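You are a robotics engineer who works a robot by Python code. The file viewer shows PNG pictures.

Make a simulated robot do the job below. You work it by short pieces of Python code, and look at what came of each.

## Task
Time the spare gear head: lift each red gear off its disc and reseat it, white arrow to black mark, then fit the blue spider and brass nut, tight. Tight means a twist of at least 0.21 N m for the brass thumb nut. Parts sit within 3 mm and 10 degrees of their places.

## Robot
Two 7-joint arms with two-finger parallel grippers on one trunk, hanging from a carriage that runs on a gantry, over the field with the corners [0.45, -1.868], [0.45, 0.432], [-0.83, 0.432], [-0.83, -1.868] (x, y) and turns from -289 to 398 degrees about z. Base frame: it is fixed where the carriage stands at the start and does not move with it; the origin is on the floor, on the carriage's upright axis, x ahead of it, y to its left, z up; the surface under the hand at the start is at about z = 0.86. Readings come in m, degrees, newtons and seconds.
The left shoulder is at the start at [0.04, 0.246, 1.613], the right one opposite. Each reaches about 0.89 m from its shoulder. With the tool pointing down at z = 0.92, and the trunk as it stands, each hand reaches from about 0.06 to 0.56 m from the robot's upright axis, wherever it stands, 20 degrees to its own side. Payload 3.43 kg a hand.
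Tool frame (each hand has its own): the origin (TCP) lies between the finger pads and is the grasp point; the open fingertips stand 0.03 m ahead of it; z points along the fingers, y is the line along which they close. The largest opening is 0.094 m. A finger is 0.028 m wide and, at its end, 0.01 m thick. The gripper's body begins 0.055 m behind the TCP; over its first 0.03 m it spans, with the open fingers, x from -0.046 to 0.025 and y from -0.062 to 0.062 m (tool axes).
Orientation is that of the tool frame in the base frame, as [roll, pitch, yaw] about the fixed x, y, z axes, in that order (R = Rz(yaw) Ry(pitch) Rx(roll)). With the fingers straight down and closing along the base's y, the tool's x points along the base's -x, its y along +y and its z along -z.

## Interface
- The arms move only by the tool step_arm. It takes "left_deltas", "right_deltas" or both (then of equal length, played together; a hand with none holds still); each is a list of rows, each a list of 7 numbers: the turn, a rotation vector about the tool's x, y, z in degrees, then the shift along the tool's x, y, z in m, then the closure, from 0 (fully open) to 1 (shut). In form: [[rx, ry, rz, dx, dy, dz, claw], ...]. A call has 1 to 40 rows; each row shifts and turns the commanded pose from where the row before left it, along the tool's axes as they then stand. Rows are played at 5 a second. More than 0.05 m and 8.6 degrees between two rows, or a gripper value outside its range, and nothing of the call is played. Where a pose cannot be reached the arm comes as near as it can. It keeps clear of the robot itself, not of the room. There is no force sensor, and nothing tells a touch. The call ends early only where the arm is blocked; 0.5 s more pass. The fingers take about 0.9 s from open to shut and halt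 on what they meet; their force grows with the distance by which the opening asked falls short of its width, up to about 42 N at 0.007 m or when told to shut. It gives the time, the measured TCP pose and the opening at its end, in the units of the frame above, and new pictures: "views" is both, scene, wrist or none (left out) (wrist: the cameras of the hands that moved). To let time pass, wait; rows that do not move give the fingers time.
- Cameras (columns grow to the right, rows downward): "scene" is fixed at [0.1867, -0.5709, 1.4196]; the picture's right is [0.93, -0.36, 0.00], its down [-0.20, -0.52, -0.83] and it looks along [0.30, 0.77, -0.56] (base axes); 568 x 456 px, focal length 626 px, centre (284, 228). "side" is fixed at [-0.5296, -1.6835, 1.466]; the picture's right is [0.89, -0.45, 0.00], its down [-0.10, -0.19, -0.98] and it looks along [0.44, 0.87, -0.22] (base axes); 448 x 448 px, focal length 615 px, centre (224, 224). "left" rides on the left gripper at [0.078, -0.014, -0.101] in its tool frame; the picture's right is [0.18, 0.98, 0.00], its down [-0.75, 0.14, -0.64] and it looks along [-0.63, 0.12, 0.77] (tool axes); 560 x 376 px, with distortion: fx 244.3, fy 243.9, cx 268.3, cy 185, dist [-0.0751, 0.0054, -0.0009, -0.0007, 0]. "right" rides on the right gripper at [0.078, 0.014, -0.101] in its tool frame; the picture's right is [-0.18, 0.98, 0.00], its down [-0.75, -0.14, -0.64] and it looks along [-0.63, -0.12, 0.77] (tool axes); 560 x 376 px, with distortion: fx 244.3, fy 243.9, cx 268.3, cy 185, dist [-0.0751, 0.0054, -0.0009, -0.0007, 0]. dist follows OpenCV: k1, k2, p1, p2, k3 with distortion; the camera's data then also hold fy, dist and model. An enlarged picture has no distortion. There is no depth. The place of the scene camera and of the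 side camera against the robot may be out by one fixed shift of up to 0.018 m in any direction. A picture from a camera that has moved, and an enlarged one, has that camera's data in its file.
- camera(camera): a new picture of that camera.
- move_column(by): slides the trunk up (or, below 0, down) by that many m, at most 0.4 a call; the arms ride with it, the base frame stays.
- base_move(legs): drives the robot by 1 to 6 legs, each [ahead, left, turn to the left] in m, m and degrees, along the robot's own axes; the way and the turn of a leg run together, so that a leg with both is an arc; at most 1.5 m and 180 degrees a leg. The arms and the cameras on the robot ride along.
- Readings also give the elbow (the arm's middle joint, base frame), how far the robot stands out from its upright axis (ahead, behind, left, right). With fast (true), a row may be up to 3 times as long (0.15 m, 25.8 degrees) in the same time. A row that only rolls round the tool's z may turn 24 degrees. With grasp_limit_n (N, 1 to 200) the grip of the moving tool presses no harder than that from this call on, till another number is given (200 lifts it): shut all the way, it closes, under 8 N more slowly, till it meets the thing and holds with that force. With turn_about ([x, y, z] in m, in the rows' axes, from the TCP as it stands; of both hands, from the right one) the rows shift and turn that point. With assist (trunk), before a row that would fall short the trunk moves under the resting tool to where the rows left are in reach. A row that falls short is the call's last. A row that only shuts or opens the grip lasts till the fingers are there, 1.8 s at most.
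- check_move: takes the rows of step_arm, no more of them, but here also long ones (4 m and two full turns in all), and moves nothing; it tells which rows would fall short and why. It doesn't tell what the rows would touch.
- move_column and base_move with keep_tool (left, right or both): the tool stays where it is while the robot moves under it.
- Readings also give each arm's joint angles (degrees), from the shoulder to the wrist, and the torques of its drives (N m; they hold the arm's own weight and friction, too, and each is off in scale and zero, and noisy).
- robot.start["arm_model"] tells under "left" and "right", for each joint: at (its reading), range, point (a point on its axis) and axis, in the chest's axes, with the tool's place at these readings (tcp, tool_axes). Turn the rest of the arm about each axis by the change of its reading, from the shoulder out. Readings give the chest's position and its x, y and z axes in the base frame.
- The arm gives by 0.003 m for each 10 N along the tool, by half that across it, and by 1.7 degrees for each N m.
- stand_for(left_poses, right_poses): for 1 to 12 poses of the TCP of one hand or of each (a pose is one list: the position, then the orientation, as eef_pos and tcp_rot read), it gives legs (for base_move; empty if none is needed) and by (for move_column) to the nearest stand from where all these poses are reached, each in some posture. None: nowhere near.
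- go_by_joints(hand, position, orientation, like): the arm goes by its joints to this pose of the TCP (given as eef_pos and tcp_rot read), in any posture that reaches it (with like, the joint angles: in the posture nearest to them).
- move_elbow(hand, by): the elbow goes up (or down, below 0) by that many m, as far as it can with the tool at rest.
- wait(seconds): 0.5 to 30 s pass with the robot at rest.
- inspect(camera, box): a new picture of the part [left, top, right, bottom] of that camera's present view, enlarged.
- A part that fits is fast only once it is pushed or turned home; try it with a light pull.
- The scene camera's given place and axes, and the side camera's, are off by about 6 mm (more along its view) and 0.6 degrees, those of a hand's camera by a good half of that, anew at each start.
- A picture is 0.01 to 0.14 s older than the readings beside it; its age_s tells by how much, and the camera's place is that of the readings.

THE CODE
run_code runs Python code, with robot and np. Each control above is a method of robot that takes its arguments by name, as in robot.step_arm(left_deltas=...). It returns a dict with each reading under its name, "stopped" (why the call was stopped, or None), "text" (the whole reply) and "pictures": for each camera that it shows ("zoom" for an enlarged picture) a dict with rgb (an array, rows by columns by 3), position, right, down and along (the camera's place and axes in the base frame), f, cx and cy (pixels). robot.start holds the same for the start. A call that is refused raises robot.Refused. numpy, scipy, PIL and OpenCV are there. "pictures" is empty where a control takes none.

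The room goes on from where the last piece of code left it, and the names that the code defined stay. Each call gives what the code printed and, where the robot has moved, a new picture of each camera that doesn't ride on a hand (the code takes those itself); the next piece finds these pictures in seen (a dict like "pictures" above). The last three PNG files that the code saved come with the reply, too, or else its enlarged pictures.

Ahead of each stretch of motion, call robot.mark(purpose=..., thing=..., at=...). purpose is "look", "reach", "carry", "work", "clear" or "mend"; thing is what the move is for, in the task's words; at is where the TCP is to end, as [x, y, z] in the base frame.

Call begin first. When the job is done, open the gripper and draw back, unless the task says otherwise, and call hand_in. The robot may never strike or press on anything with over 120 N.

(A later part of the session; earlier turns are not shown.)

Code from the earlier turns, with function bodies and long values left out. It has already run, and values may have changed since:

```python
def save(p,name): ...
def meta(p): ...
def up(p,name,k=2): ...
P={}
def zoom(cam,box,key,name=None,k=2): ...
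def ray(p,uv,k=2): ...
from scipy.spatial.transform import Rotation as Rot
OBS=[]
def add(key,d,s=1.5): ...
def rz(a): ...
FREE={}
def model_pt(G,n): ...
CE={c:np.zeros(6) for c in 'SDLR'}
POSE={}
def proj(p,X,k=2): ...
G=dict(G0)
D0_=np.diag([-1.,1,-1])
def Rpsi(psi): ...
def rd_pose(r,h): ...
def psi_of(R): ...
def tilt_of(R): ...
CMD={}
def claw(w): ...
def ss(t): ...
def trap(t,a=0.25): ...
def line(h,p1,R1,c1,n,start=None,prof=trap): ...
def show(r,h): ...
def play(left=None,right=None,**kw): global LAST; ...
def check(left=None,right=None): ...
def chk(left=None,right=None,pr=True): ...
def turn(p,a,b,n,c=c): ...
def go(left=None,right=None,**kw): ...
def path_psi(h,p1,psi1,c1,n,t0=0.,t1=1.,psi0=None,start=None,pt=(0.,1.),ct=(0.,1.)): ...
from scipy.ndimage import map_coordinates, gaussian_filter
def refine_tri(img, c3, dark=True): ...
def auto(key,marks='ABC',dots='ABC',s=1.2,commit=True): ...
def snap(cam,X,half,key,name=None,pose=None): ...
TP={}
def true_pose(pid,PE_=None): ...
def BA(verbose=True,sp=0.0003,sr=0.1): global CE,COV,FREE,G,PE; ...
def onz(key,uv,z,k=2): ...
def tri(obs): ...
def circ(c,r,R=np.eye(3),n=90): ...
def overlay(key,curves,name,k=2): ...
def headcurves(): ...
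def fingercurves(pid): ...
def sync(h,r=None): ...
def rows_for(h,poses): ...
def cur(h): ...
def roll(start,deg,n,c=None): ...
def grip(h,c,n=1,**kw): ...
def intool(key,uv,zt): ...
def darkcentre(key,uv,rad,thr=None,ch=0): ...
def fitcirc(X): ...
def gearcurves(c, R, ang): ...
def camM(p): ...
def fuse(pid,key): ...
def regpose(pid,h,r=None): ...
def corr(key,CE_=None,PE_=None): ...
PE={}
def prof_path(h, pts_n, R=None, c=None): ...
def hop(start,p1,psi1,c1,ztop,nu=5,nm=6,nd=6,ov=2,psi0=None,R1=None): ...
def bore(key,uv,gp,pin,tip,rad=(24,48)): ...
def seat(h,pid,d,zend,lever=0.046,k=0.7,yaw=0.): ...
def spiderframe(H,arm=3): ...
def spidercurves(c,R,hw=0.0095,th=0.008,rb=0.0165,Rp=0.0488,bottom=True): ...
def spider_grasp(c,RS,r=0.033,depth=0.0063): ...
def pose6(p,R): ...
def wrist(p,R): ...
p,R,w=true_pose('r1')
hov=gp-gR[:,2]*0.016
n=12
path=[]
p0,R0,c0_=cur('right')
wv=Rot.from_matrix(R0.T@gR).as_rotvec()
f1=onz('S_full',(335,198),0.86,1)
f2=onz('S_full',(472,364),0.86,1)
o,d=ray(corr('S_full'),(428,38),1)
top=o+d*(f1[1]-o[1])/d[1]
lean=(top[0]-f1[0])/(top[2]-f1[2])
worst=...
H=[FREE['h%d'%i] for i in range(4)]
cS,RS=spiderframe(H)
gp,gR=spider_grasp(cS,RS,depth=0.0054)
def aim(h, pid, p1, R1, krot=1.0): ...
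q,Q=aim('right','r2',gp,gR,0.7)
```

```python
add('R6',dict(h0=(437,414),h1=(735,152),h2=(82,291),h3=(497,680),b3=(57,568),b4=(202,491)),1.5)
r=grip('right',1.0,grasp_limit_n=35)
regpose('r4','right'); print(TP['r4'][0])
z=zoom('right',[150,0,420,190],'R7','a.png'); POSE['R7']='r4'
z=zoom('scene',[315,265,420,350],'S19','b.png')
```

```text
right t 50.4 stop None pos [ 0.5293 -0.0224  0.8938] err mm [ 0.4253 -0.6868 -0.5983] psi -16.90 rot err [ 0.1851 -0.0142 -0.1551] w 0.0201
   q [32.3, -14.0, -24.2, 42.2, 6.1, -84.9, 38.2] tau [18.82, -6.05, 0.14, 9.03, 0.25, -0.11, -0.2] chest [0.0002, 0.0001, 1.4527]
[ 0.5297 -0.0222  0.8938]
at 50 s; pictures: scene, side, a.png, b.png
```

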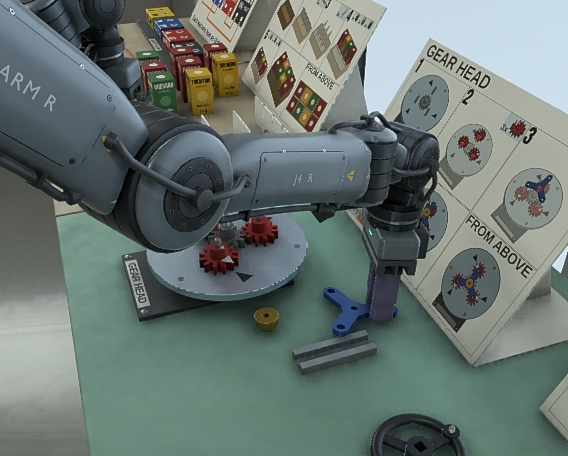

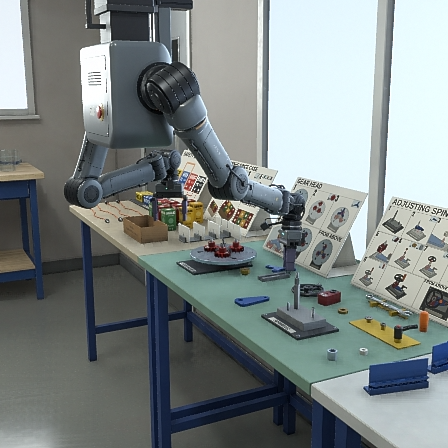

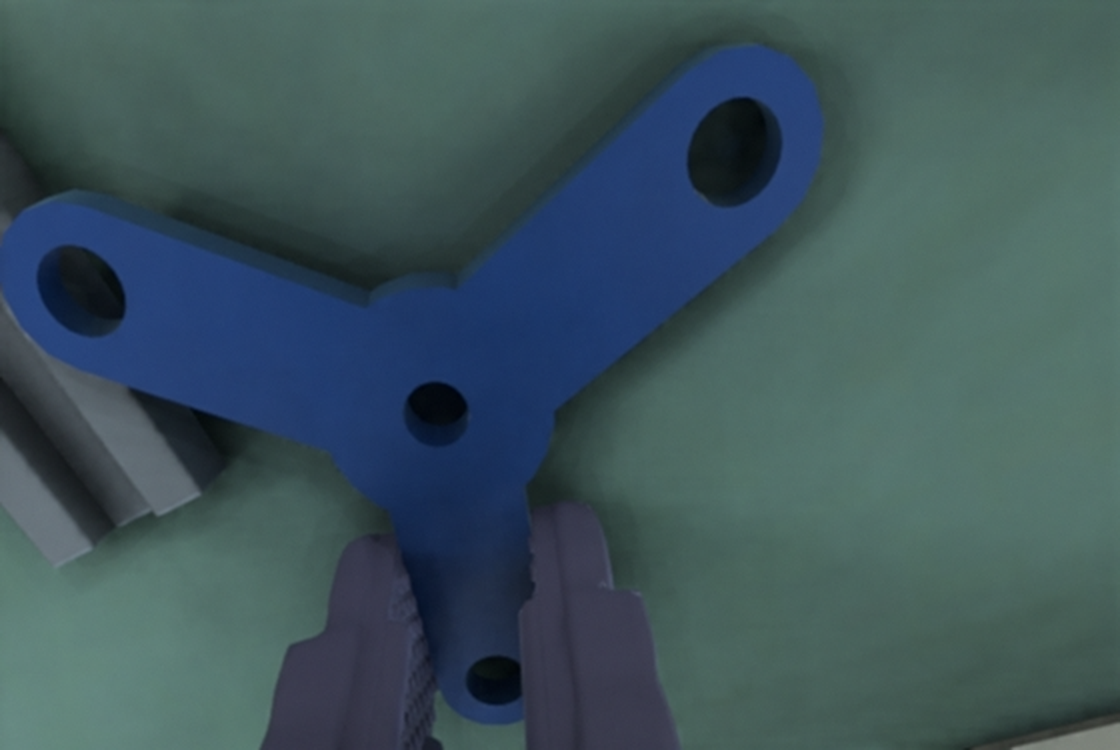

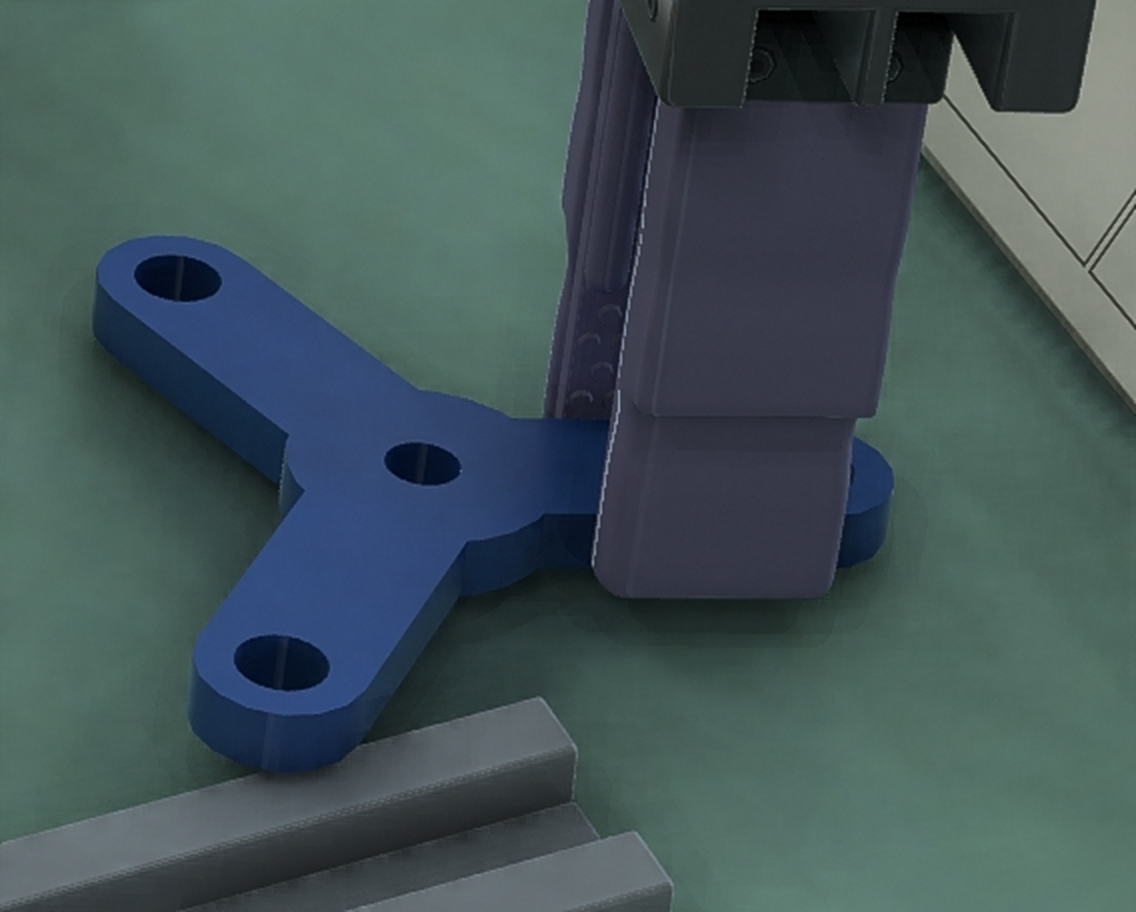

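```python
BA(False,sp=0.0006,sr=0.1)
H=[FREE['h%d'%i] for i in range(4)]; cS,RS=spiderframe(H)
p,R,_=true_pose('r3'); tS=R.T@(cS-p); QS=R.T@RS; print('in hand',tS*1000,Rot.from_matrix(QS@D0_).as_rotvec(degrees=True))
def tool_for_spider(ztop,tS,QS):
    Rw=rz(G['th']); R=Rw@QS.T; return np.array([G['cx'],G['cy'],ztop])-R@tS,R
p1,R1=tool_for_spider(G['zs']+0.008+0.006,tS,QS); print(p1,psi_of(R1),tilt_of(R1))
p0,R0,_=cur('right'); wv=Rot.from_matrix(R0.T@R1).as_rotvec(); n=20; path=[]; zt=1.003
for i in range(1,n+1):
    a=ss(i/9); m=trap((i-4)/14,0.35); d=ss((i-15)/5); b=trap((i-2)/10,0.3)
    path.append((np.array([*(p0[:2]+(p1[:2]-p0[:2])*m),p0[2]+(zt-p0[2])*a+(p1[2]-zt)*d]),R0@Rot.from_rotvec(wv*b).as_matrix(),1.0))
# clearance of the spider over the disc and the gears
for q,Q,_ in path:
    o=spidercurves(q+Q@tS,Q@QS,hw=0.0103,rb=0.017)[1]; rr=np.hypot(o[:,0]-G['cx'],o[:,1]-G['cy'])
    print('%.3f %.3f'%(rr.min(),o[:,2].min()),end=' | ')
t=chk(right=path)
```

```text
cost 100.9 n 332
cx=0.3697(0.0002) cy=0.1471(0.0002) th=0.1039(0.1179) Rp=0.0488(0.0001) zd=0.9016(0.0003) zp=0.9419(0.0003) zs=0.9499(0.0003) ma=60.0172(0.1476) m0=0.0297(0.0001) m1=0.0540(0.0001) mw=0.0099(0.0000) dr=0.1001(0.0002) da=-24.9438(0.1056) fw=0.0138(0.0002) fg=0.0010(0.0001)
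in hand [33.7738  0.0812 24.3373] [ 0.0593 -0.0425 -0.0142]
[0.4035 0.1471 0.9882] 0.08973011190684439 [ 0.0426 -0.0592]
0.150 0.863 | 0.150 0.873 | 0.150 0.888 | 0.150 0.905 | 0.148 0.924 | 0.141 0.941 | 0.129 0.956 | 0.113 0.966 | 0.092 0.970 | 0.069 0.970 | 0.047 0.971 | 0.024 0.971 | 0.002 0.971 | 0.013 0.971 | 0.011 0.971 | 0.010 0.969 | 0.015 0.965 | 0.017 0.961 | 0.017 0.957 | 0.017 0.956 | right hand would fall short: row 9, 11, 12, 13, 14, 15, 16, 17, 18, 19 (row 9: the arm would meet the robot's body; short by 0.018 m and 2.0 degrees; another posture of the arm reaches the last pose; with assist the robot looks for a place from which the rows are in reach)
at 50 s; pictures: scene, side
```

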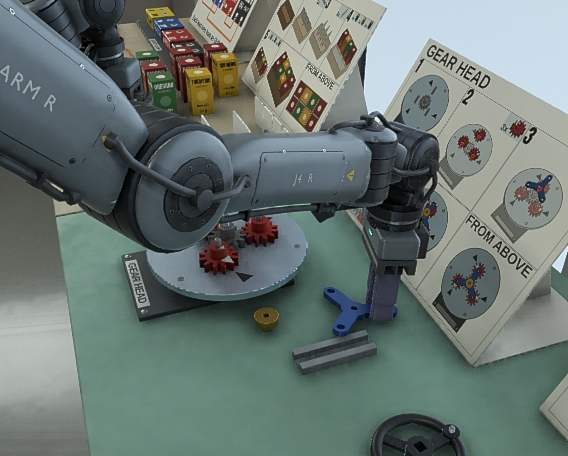

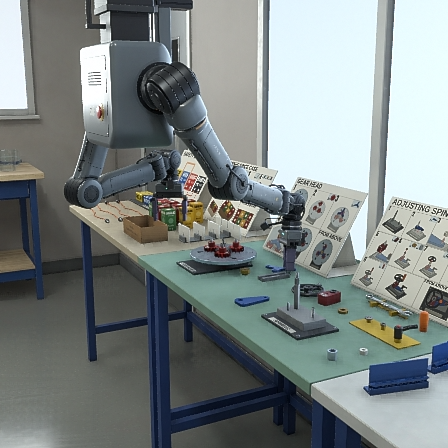

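```python
def short(t): return 'ok' if t.strip()=='every row is in reach' else t[11:150]
for dzc in (0.11,):
  for yr in (-0.02,-0.06,-0.10,-0.14):
    a=line('right',[0.4035,yr,0.988-dzc],Rpsi(0),1.0,8)
    a2=line('right',[0.4035,yr,0.963-dzc],Rpsi(0),1.0,3,start=a[-1])
    print(dzc,yr,'spider',short(chk(right=a+a2,pr=False)))
    b=line('right',[0.37,yr,0.975-dzc],Rpsi(0),1.0,4,start=a[-1])
    for lim in (180,-180):
        c_=[(b[-1][0],Rpsi(lim*i/12),1.0) for i in range(1,13)]
        print('    roll',lim,short(chk(right=a+b+c_,pr=False)))
for uv in ((84,166),(146,155),(80,125),(152,122),(190,115),(215,100),(172,168)):
    print(uv,onz('S_full',uv,0.86,1))
```

```text
0.11 -0.02 spider ok
    roll 180 ok
    roll -180 ok
0.11 -0.06 spider ok
    roll 180 ok
    roll -180 ok
0.11 -0.1 spider ok
    roll 180 ok
    roll -180 ok
0.11 -0.14 spider ok
    roll 180 ok
    roll -180 ok
(84, 166) [0.2028 0.5429 0.86  ]
(146, 155) [0.3207 0.5472 0.86  ]
(80, 125) [0.2142 0.7365 0.86  ]
(152, 122) [0.3611 0.6981 0.86  ]
(190, 115) [0.4468 0.7059 0.86  ]
(215, 100) [0.5215 0.7698 0.86  ]
(172, 168) [0.3568 0.4767 0.86  ]
at 50 s; pictures: scene, side
```

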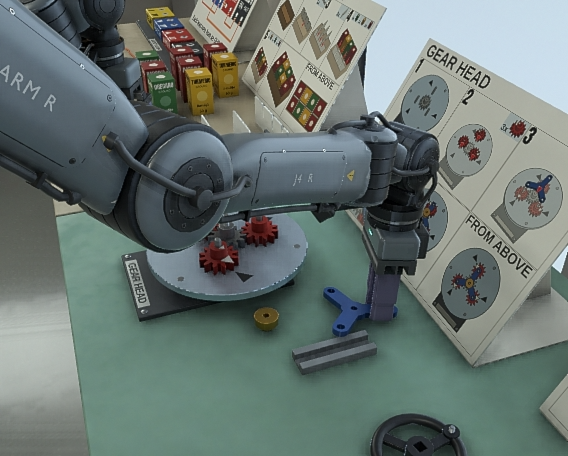

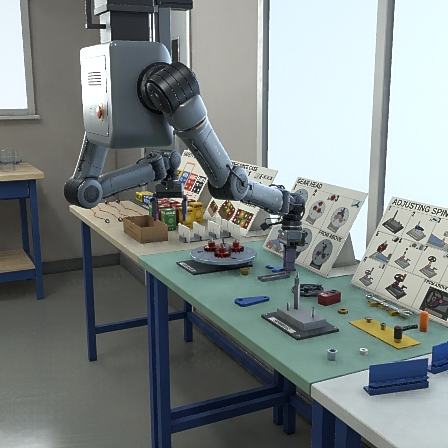

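```python
robot.mark(purpose='carry',thing='blue spider',at=[float(v) for v in p1])
r=robot.move_column(by=0.11); LAST=r; print(r['stopped'],r['right_eef_pos'],r['right_grip_width'],r['left_eef_pos'],r['chest position'])
assert r['stopped'] is None and r['right_grip_width']>0.018 and r['right_eef_pos'][2]>0.998
z=zoom('right',[150,0,420,190],'Rtmp')
a=np.asarray(P['Rtmp']['rgb']).astype(float); b=np.asarray(P['R7']['rgb']).astype(float)
ma=(a[...,2]>1.6*a[...,0])&(a[...,2]>1.35*a[...,1]); mb=(b[...,2]>1.6*b[...,0])&(b[...,2]>1.35*b[...,1]); iou=(ma&mb).sum()/(ma|mb).sum(); print('spider overlap',iou)
if iou>0.7:
    r=robot.base_move(legs=[[0,0.175,0]]); LAST=r; print(r['text'])
regpose('r5','right'); up(P['R_r5'],'a.png')
```

```text
None [0.5299, -0.0221, 1.0027] 0.0201 [0.2503, 0.3372, 1.1274] [-0.0006, -0.0004, 1.5628]
spider overlap 0.9286226364369567
time_s: 54.0
left_eef_pos: [0.2514, 0.5109, 1.1303]
left_tcp_rot: [180.0, -0.1, -120.1]
left_grip_width: 0.093
left_joint angles: [-26.4, -6.0, 17.0, 133.4, 8.5, -106.9, 33.9]
left_joint torques: [1.18, 1.35, 0.94, 8.51, -0.07, -0.12, -0.05]
left_elbow: [-0.081, 0.3932, 1.247]
right_eef_pos: [0.5287, 0.1536, 1.0036]
right_tcp_rot: [-172.7, -4.1, 163.1]
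right_grip_width: 0.0201
right_joint angles: [32.2, -13.8, -24.2, 42.4, 5.5, -85.1, 38.7]
right_joint torques: [19.35, -6.7, -0.33, 8.8, 0.25, -0.24, -0.24]
right_elbow: [0.2373, 0.0224, 1.3014]
trunk travel left (down, up): [-0.716, 0.065]
robot x, y, heading: [-0.0038, 0.1725, -0.0]
stands out: [0.603, 0.156, 0.389, 0.315]
chest position: [-0.0008, 0.1741, 1.5627]
chest axes: [[1.0, 0.0001, 0.0], [-0.0001, 1.0, 0.0001], [0.0, -0.0001, 1.0]]
at 54 s; pictures: scene, side, a.png
```

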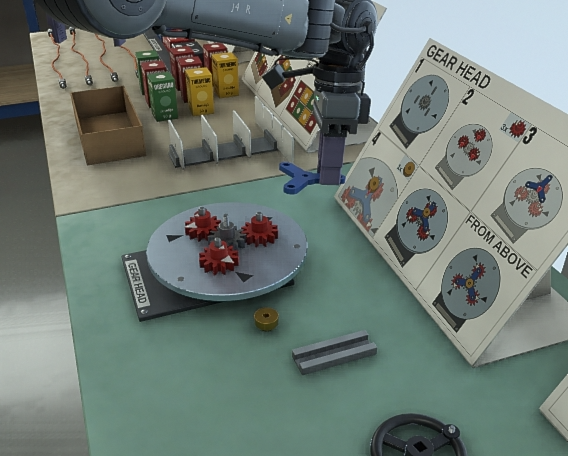

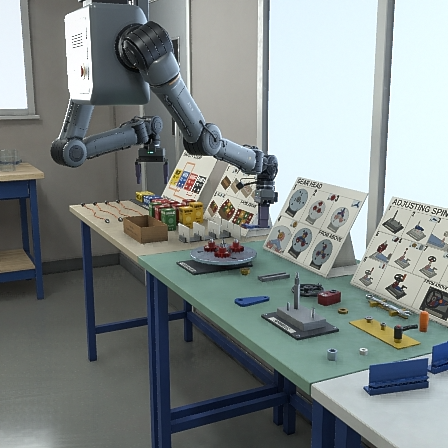

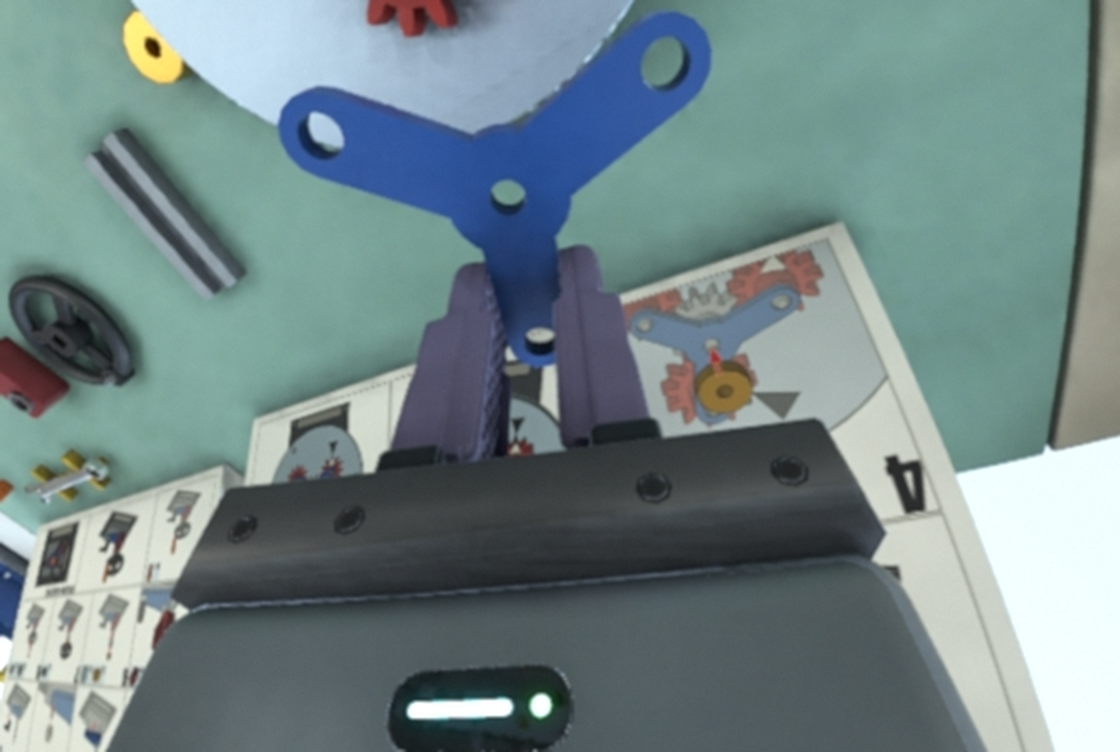

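```python
p,R,_=true_pose('r5'); CMD['right']=dict(p=p,R=R,c=1.0); print(p,psi_of(R),tilt_of(R))
z=zoom('scene',[265,150,355,205],'S20'); overlay('S20',spidercurves(p+R@tS,R@QS,hw=0.0103,rb=0.017),'c.png')
p0,R0,_=cur('right'); wv=Rot.from_matrix(R0.T@R1).as_rotvec(); n=12; path=[]
p1,R1=tool_for_spider(G['zs']+0.008+0.005,tS,QS)
for i in range(1,n+1):
    m=trap(i/11,0.35); d=ss((i-6)/6); b=trap(i/8,0.3)
    path.append((np.array([*(p0[:2]+(p1[:2]-p0[:2])*m),p0[2]+(p1[2]-p0[2])*d]),R0@Rot.from_rotvec(wv*b).as_matrix(),1.0))
robot.mark(purpose='carry',thing='blue spider',at=[float(v) for v in p1])
r=go(right=path)
regpose('r6','right'); print(TP['r6'][0])
z=zoom('right',[130,0,430,210],'R8','a.png'); POSE['R8']='r6'
z=zoom('scene',[175,180,290,280],'S21','b.png')
```

```text
[0.5286 0.1534 1.0036] -16.864327397640245 [6.0328 5.7666]
right t 56.6 stop None pos [0.4034 0.1471 0.9878] err mm [-0.1334  0.0138  0.5785] psi 0.00 rot err [-0.1592 -0.1426 -0.0898] w 0.0201
   q [4.9, -2.8, -31.0, 81.1, -0.1, -86.8, 31.2] tau [11.82, -5.84, -0.5, 9.3, 0.13, 0.07, -0.15] chest [-0.0004, 0.1749, 1.5619]
[0.4036 0.1462 0.9881]
at 57 s; pictures: scene, side, c.png, a.png, b.png
```

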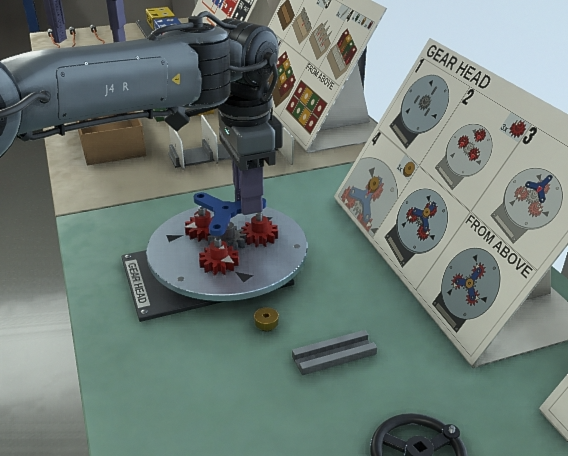

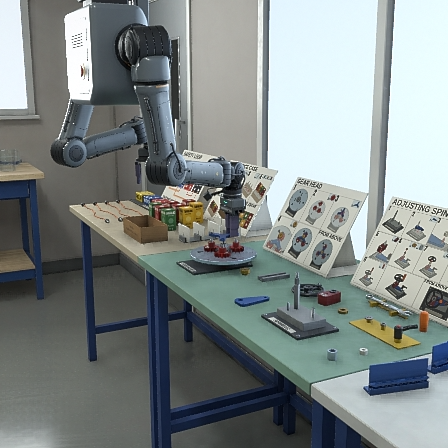

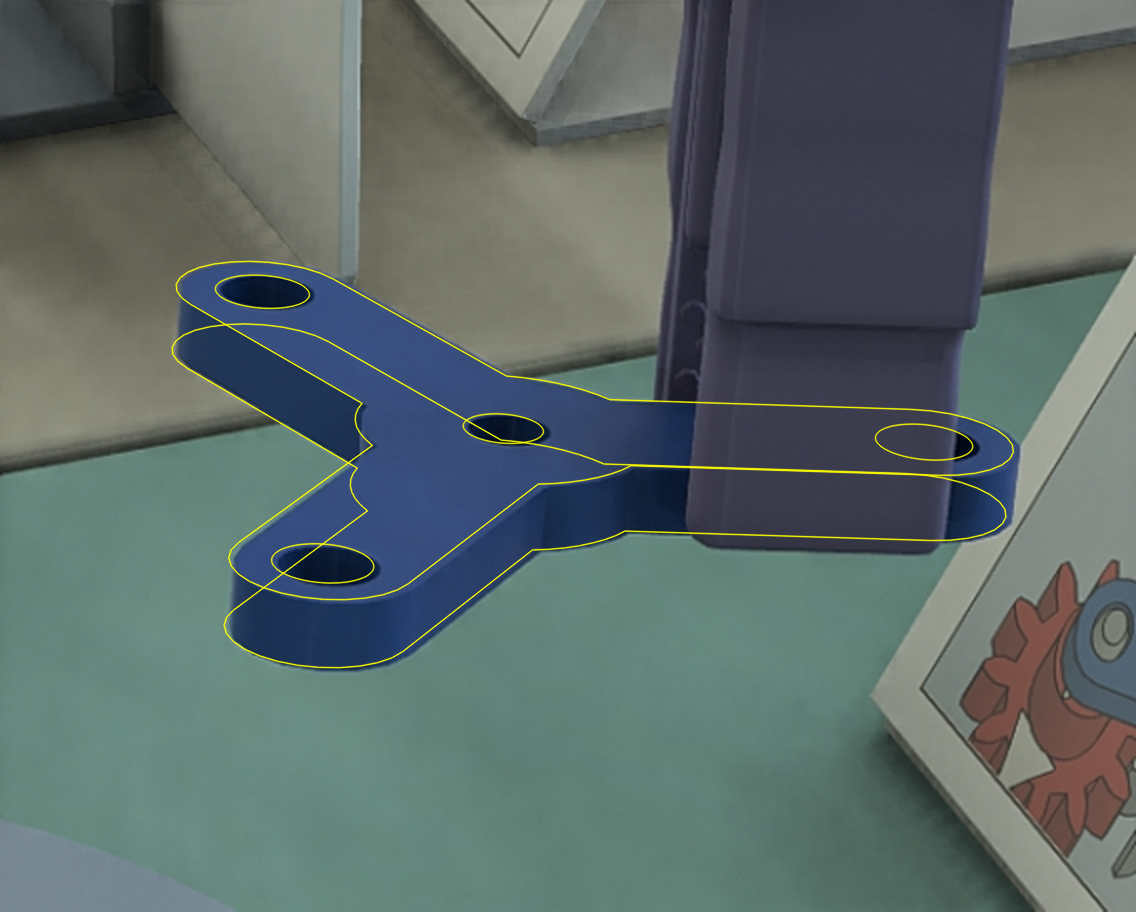

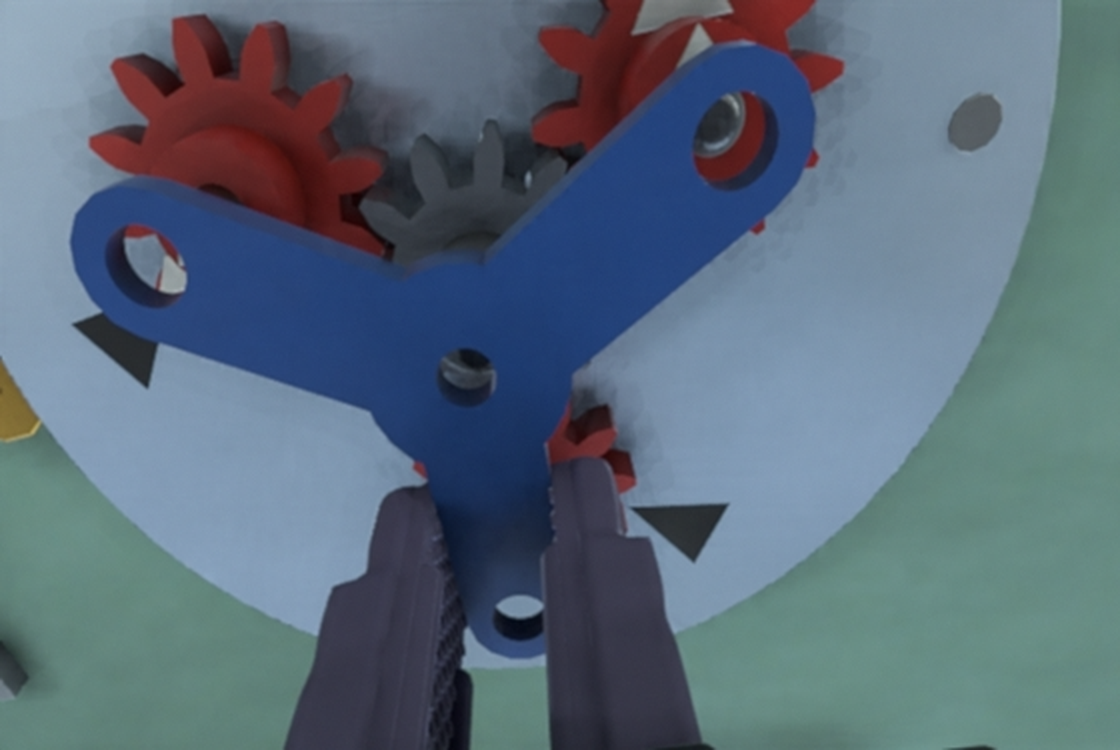

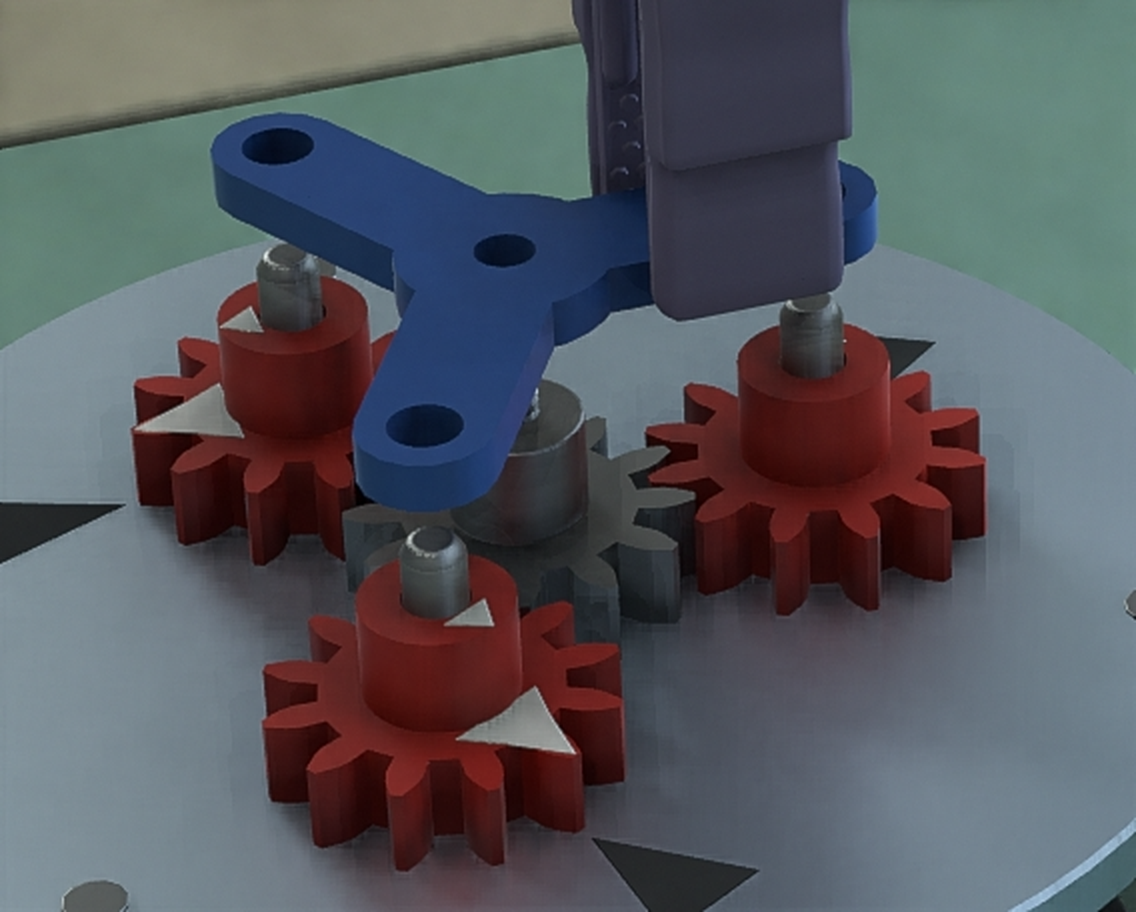

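```python
auto('R8',marks='C')
add('R8',dict(dB=(975,122),pinB=(718,123),mA1=(148,388),mA2=(72,324)),1.5)
BA(False,sp=0.0006,sr=0.1)
p,R,_=true_pose('r6'); print('true',p,'true-cmd',(p-CMD['right']['p'])*1000,tilt_of(R),psi_of(R))
for nm,a,b in (('stud',(466,377),(504,250)),('pinB',(736,141),(278,146)),('pinA',(147,266),(424,425))):
    x,e=tri([('R8',a),('S21',b)]); y=p+R@intool('R8',a,tS[2])
    print(nm,'tri',(x-model_pt(G,nm))*1000,e*1000,'hand',(y-model_pt(G,nm))*1000,'in tool',intool('R8',a,tS[2])*1000)
print('model',(p+R@tS-model_pt(G,'stud'))*1000)
for nm,key,uv in (('A','S21',(574,753)),('B','S21',(137,432))):
    a=onz(key,uv,G['zd']+0.014)-model_pt(G,'pin'+nm); print(nm,np.degrees(np.arctan2(a[1],a[0])),np.hypot(*a[:2]))
```

```text
R8 C score 88 q 0.06 shift [0.5297 1.5001] ok
cost 107.8 n 346
cx=0.3698(0.0002) cy=0.1472(0.0002) th=0.0488(0.1147) Rp=0.0488(0.0001) zd=0.9016(0.0003) zp=0.9420(0.0003) zs=0.9500(0.0003) ma=60.0682(0.1441) m0=0.0297(0.0001) m1=0.0540(0.0001) mw=0.0099(0.0000) dr=0.1001(0.0002) da=-24.8921(0.1002) fw=0.0138(0.0002) fg=0.0010(0.0001)
true [0.403  0.1458 0.9877] true-cmd [-0.5281 -1.2705  0.4554] [-0.1312  0.0895] 0.14414606903420857
stud tri [-0.4413 -1.48   13.2481] [0.0936 0.0936] hand [-0.5516 -1.4704 13.2771] in tool [33.8359  0.0033 24.3373]
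pinB tri [-0.4303 -1.4673 21.1528] [0.1657 0.1657] hand [-0.5982 -1.4536 21.1586] in tool [58.2299 42.3534 24.3373]
pinA tri [-0.3523 -1.3096 21.2191] [0.0743 0.0743] hand [-0.4401 -1.263  21.291 ] in tool [ 58.2118 -42.0415  24.3373]
model [-0.4897 -1.3924 13.2771]
A -59.578892690667324 0.02684262467512706
B -177.04251060701458 0.026882334502411197
at 57 s; pictures: none, as the robot has not moved
```

```python
p0,R0,_=cur('right')
xy=p0[:2]+[0.00045,0.0014]; zend=p0[2]-0.0237-0.0006
robot.mark(purpose='carry',thing='blue spider',at=[float(xy[0]),float(xy[1]),float(zend)])
dz=np.array([0.0232,0.0215,0.019,0.016,0.013,0.0105,0.008,0.005,0.002,0.0])
r=go(right=[(np.array([xy[0],xy[1],zend+z]),R0,1.0) for z in dz])
regpose('r7','right'); print(TP['r7'][0])
z=zoom('right',[130,0,430,210],'R9','a.png'); POSE['R9']='r7'
z=zoom('scene',[175,190,290,280],'S22','b.png')
overlay('S22',spidercurves(np.array([G['cx'],G['cy'],G['zd']+0.038]),rz(G['th']),hw=0.0103,rb=0.017),'c.png')
```

```text
right t 58.8 stop None pos [0.4043 0.1495 0.9657] err mm [0.3166 1.0138 2.7785] psi 0.00 rot err [-0.1593 -0.0426 -0.0897] w 0.0201
   q [5.8, -3.4, -30.9, 76.2, 0.0, -83.0, 31.2] tau [10.84, -5.59, 0.13, 8.22, 0.05, 0.18, -0.23] chest [-0.0004, 0.1749, 1.562]
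[0.4045 0.1491 0.9653]
at 59 s; pictures: scene, side, a.png, b.png, c.png
```

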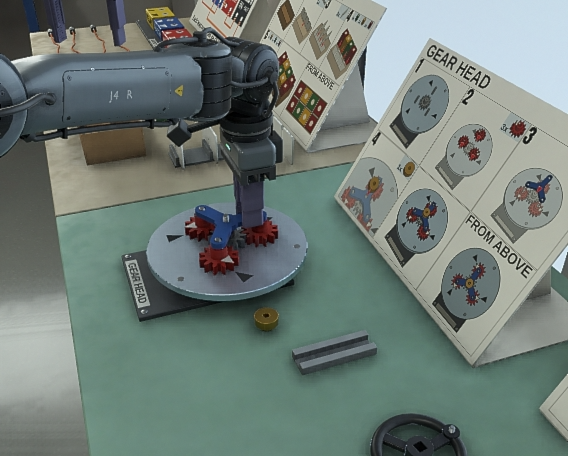

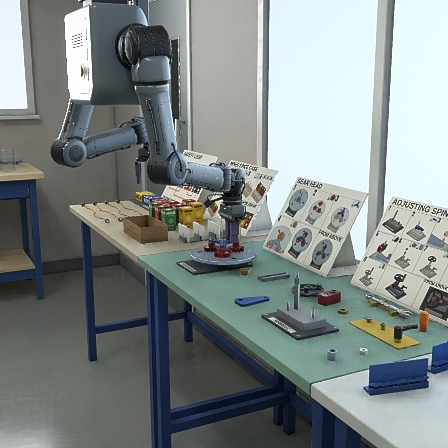

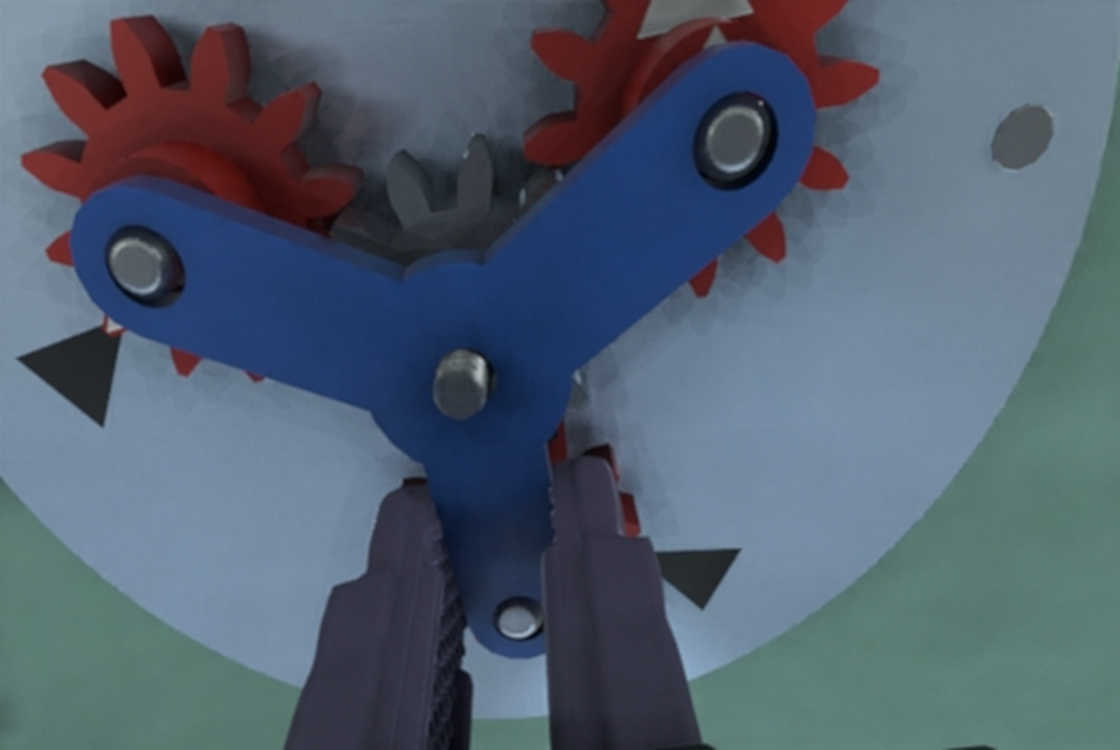

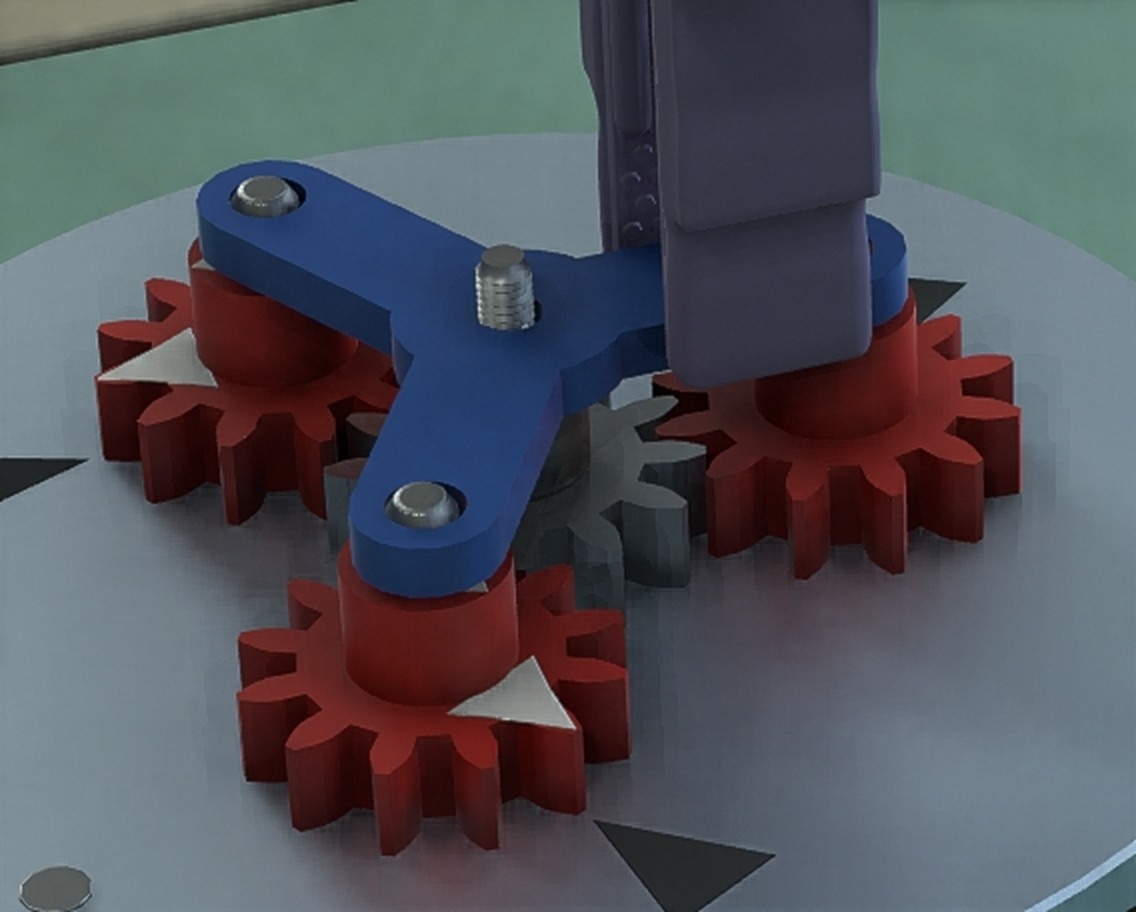

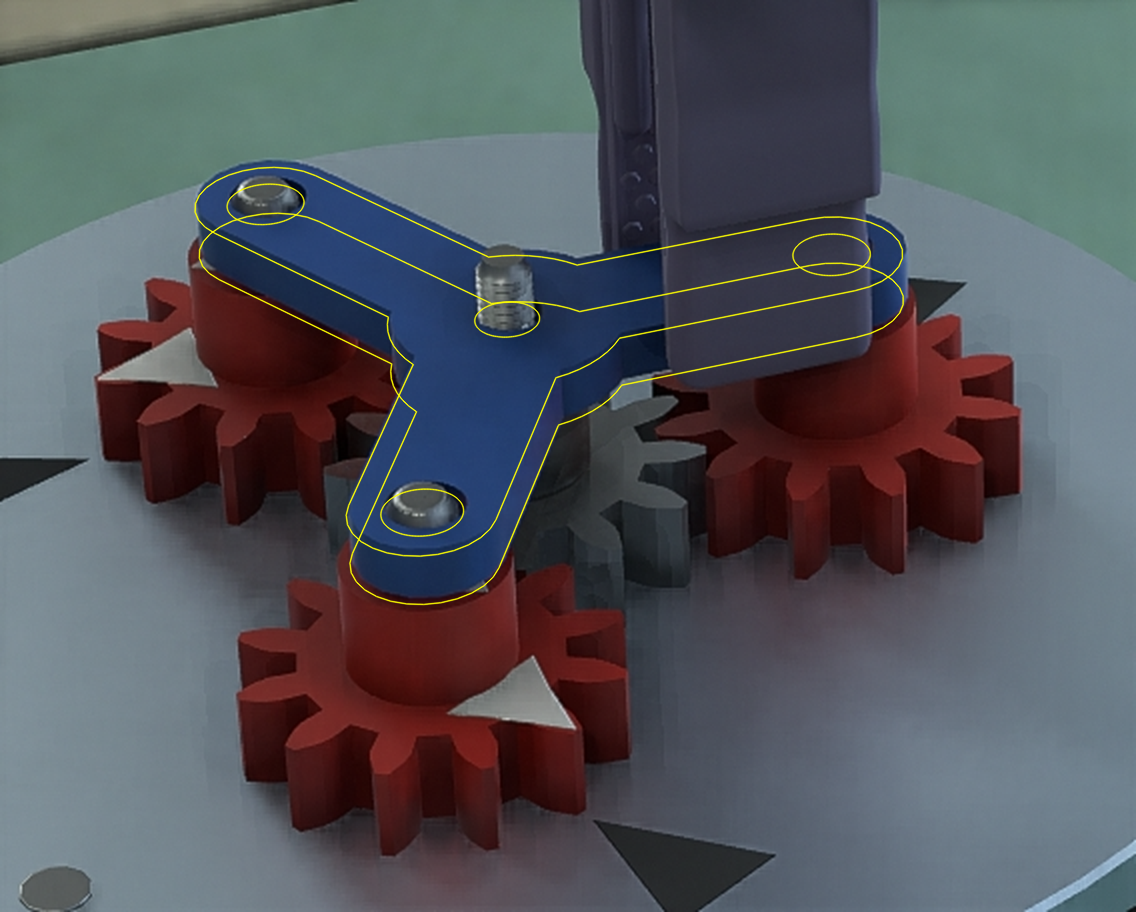

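```python
add('R9',dict(dB=(1022,137),pinB=(735,138),pinA=(138,264),pinC=(518,621),stud=(460,391),mA1=(103,428),mA2=(16,358),mC1=(741,548),mC2=(703,610)),1.5)
BA(False,sp=0.0006,sr=0.1)
N=FREE['nut']
z=zoom('scene',[245,302,287,336],'S23','c.png')
def edgepts(key,uv,rad,f,sign=1,n=120):
    img=gaussian_filter(f(np.asarray(P[key]['rgb']).astype(float)),0.7); c=(np.array(uv)+.5)/2-.5; pts=[]
    for a in np.linspace(0,2*np.pi,n,endpoint=False):
        d=np.arange(rad[0]/2,rad[1]/2,0.25); nn=np.array([np.cos(a),np.sin(a)]); xy=c+d[:,None]*nn
        v=map_coordinates(img,[xy[:,1],xy[:,0]],order=3); gr=sign*np.gradient(v); j=gr.argmax(); w=np.clip(gr-0.6*gr[j],0,None); pts.append(c+nn*(w@d)/w.sum())
    return (np.array(pts)+.5)*2-.5
V=np.array([onz('S1',uv,N[2]) for uv in ((164,429),(208,420),(233,399),(238,371),(225,342),(186,320),(143,313),(100,322),(73,346),(66,379),(81,405),(119,424))])
d=V-V.mean(0); an=np.degrees(np.arctan2(d[:,1],d[:,0])); print(V.mean(0),N,np.hypot(d[:,0],d[:,1]),an%30)
p,R,_=true_pose('r7'); print(p,(p-CMD['right']['p'])*1000,'spider top',(p+R@tS))
```

```text
cost 128.1 n 364
cx=0.3698(0.0002) cy=0.1472(0.0002) th=0.0224(0.1059) Rp=0.0489(0.0001) zd=0.9017(0.0003) zp=0.9420(0.0003) zs=0.9499(0.0003) ma=60.0865(0.1285) m0=0.0297(0.0001) m1=0.0540(0.0001) mw=0.0099(0.0000) dr=0.1001(0.0002) da=-24.8943(0.0892) fw=0.0138(0.0002) fg=0.0010(0.0001)
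out ('R9', 'stud', 460, 391, 1.5) [0.0267 4.6717]
[0.3793 0.0062 0.8777] [0.3794 0.0073 0.8777] [0.0154 0.0164 0.0163 0.0155 0.0154 0.0154 0.0164 0.017  0.0164 0.0159
 0.0155 0.015 ] [18.0133 17.7376 12.9529 10.409  11.5844 17.3686 17.063  15.5758 13.7274
 16.2149 14.1221 16.7731]
[0.4043 0.1478 0.9651] [ 0.3064 -0.6925  2.1792] spider top [0.3705 0.1478 0.9408]
at 59 s; pictures: c.png
```

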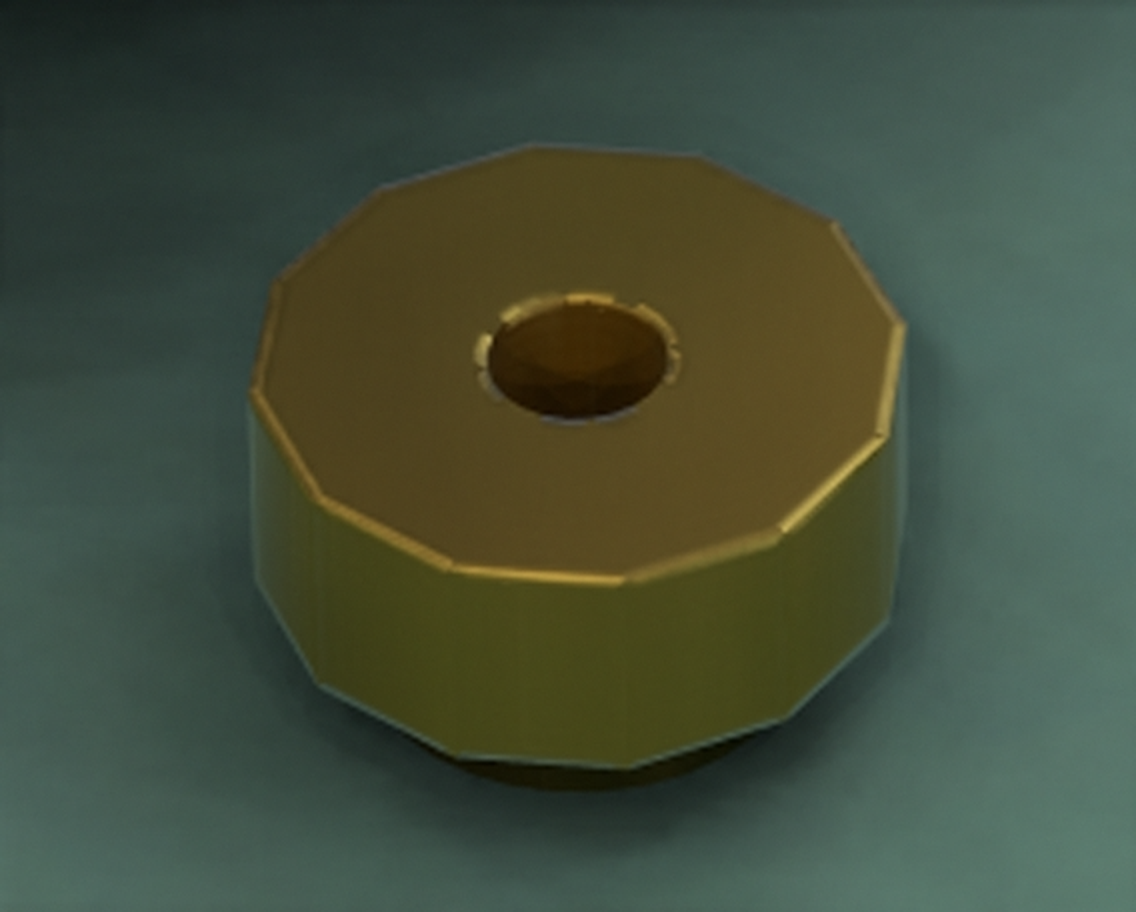

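```python
OBS[:]=[o for o in OBS if not (o[0]=='R9' and o[1]=='stud')]
V=np.array([onz('S23',uv,N[2]) for uv in ((536,146),(700,156),(834,221),(903,324),(886,435),(782,533),(623,580),(450,569),(318,498),(255,393),(275,284),(378,191))])
d=V-V.mean(0); an=np.degrees(np.arctan2(d[:,1],d[:,0])); print(V.mean(0),np.hypot(d[:,0],d[:,1]).mean(),(an%30).mean())
ZN=N[2]-0.0112+0.03
robot.mark(purpose='clear',thing='blue spider',at=[float(CMD['right']['p'][0]),float(CMD['right']['p'][1]),0.995])
c1=claw(0.032); cN=claw(0.043)
st=(CMD['right']['p'],CMD['right']['R'],c1)
hov=np.array([N[0],N[1]+0.0006,ZN+0.020])
p0,R0,_=st; n=20; path=[]
for i in range(1,n+1):
    a=ss(i/5); m=trap((i-3)/12,0.3); b=trap((i-3)/13,0.15); d=ss((i-12)/8)
    path.append((np.array([*(p0[:2]+(hov[:2]-p0[:2])*m),p0[2]+(0.997-p0[2])*a+(hov[2]-0.997)*d]),Rpsi(90*b),c1+(cN-c1)*m))
v=np.array(rows_for('right',path)); print(np.linalg.norm(v[:,:3],axis=1).max())
for q,Q,c in path:
    w=(1-c)*0.0943; tips=np.array([q+Q@[x,y*(w/2+0.011),0.03] for x in (-.014,.014) for y in (-1,1)])
    print('%.3f %.3f'%(np.hypot(tips[:,0]-G['cx'],tips[:,1]-G['cy']).min(),tips[:,2].min()),end=' | ')
t=chk(right=path); assert t.strip()=='every row is in reach'
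```

```text
[0.3793 0.0069 0.8777] 0.01580204397893452 18.57983552535515
8.1447964
0.033 0.936 | 0.033 0.945 | 0.033 0.955 | 0.032 0.963 | 0.022 0.967 | 0.010 0.967 | 0.016 0.967 | 0.029 0.967 | 0.040 0.967 | 0.056 0.967 | 0.074 0.967 | 0.093 0.967 | 0.109 0.964 | 0.120 0.954 | 0.126 0.942 | 0.127 0.927 | 0.127 0.912 | 0.127 0.899 | 0.127 0.890 | 0.127 0.886 | every row is in reach
at 59 s; pictures: scene, side
```

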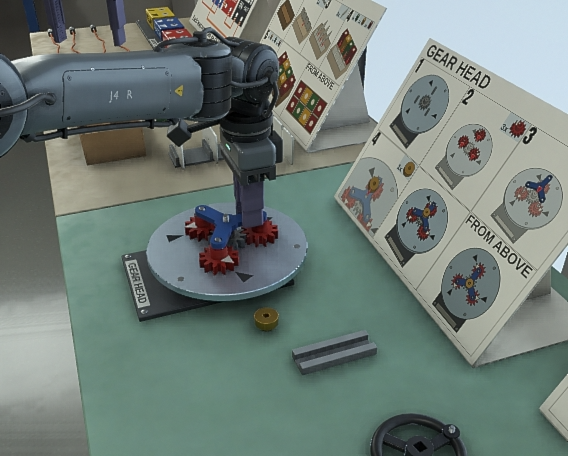

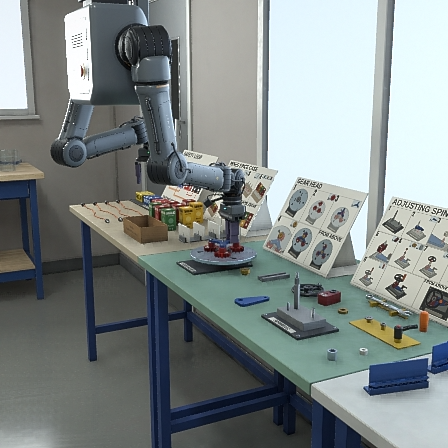

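```python
PSN=93.6
path=[(q,Rpsi(psi_of(Q)*PSN/90),c) for q,Q,c in path]
r=grip('right',c1)
robot.mark(purpose='reach',thing='brass nut',at=[float(N[0]),float(N[1]),float(ZN)])
r=go(right=path)
regpose('r8','right'); print(TP['r8'][0])
z=zoom('right',[150,20,420,210],'R10','a.png'); POSE['R10']='r8'
z=zoom('scene',[175,190,300,340],'S24','b.png')
```

```text
right t 59.6 stop None pos [0.4033 0.147  0.9617] err mm [-0.6834 -1.4862 -1.2215] psi 0.00 rot err [-0.2593  0.0573 -0.0894] w 0.032
   q [5.9, -3.5, -30.9, 75.7, 0.0, -82.7, 31.1] tau [11.31, -5.39, -0.41, 9.54, 0.21, 0.1, -0.23] chest [-0.0004, 0.1749, 1.5619]
right t 63.9 stop None pos [0.3799 0.0069 0.9162] err mm [ 0.4788 -0.9749 -0.2625] psi 93.60 rot err [-0.1996 -0.0126  0.    ] w 0.0429
   q [2.8, 12.1, -21.1, 77.2, -40.3, -71.1, -33.9] tau [10.84, 2.04, 1.68, 8.36, 0.2, 0.03, -0.33] chest [-0.0004, 0.1749, 1.562]
[0.3799 0.0072 0.9163]
at 64 s; pictures: scene, side, a.png, b.png
```

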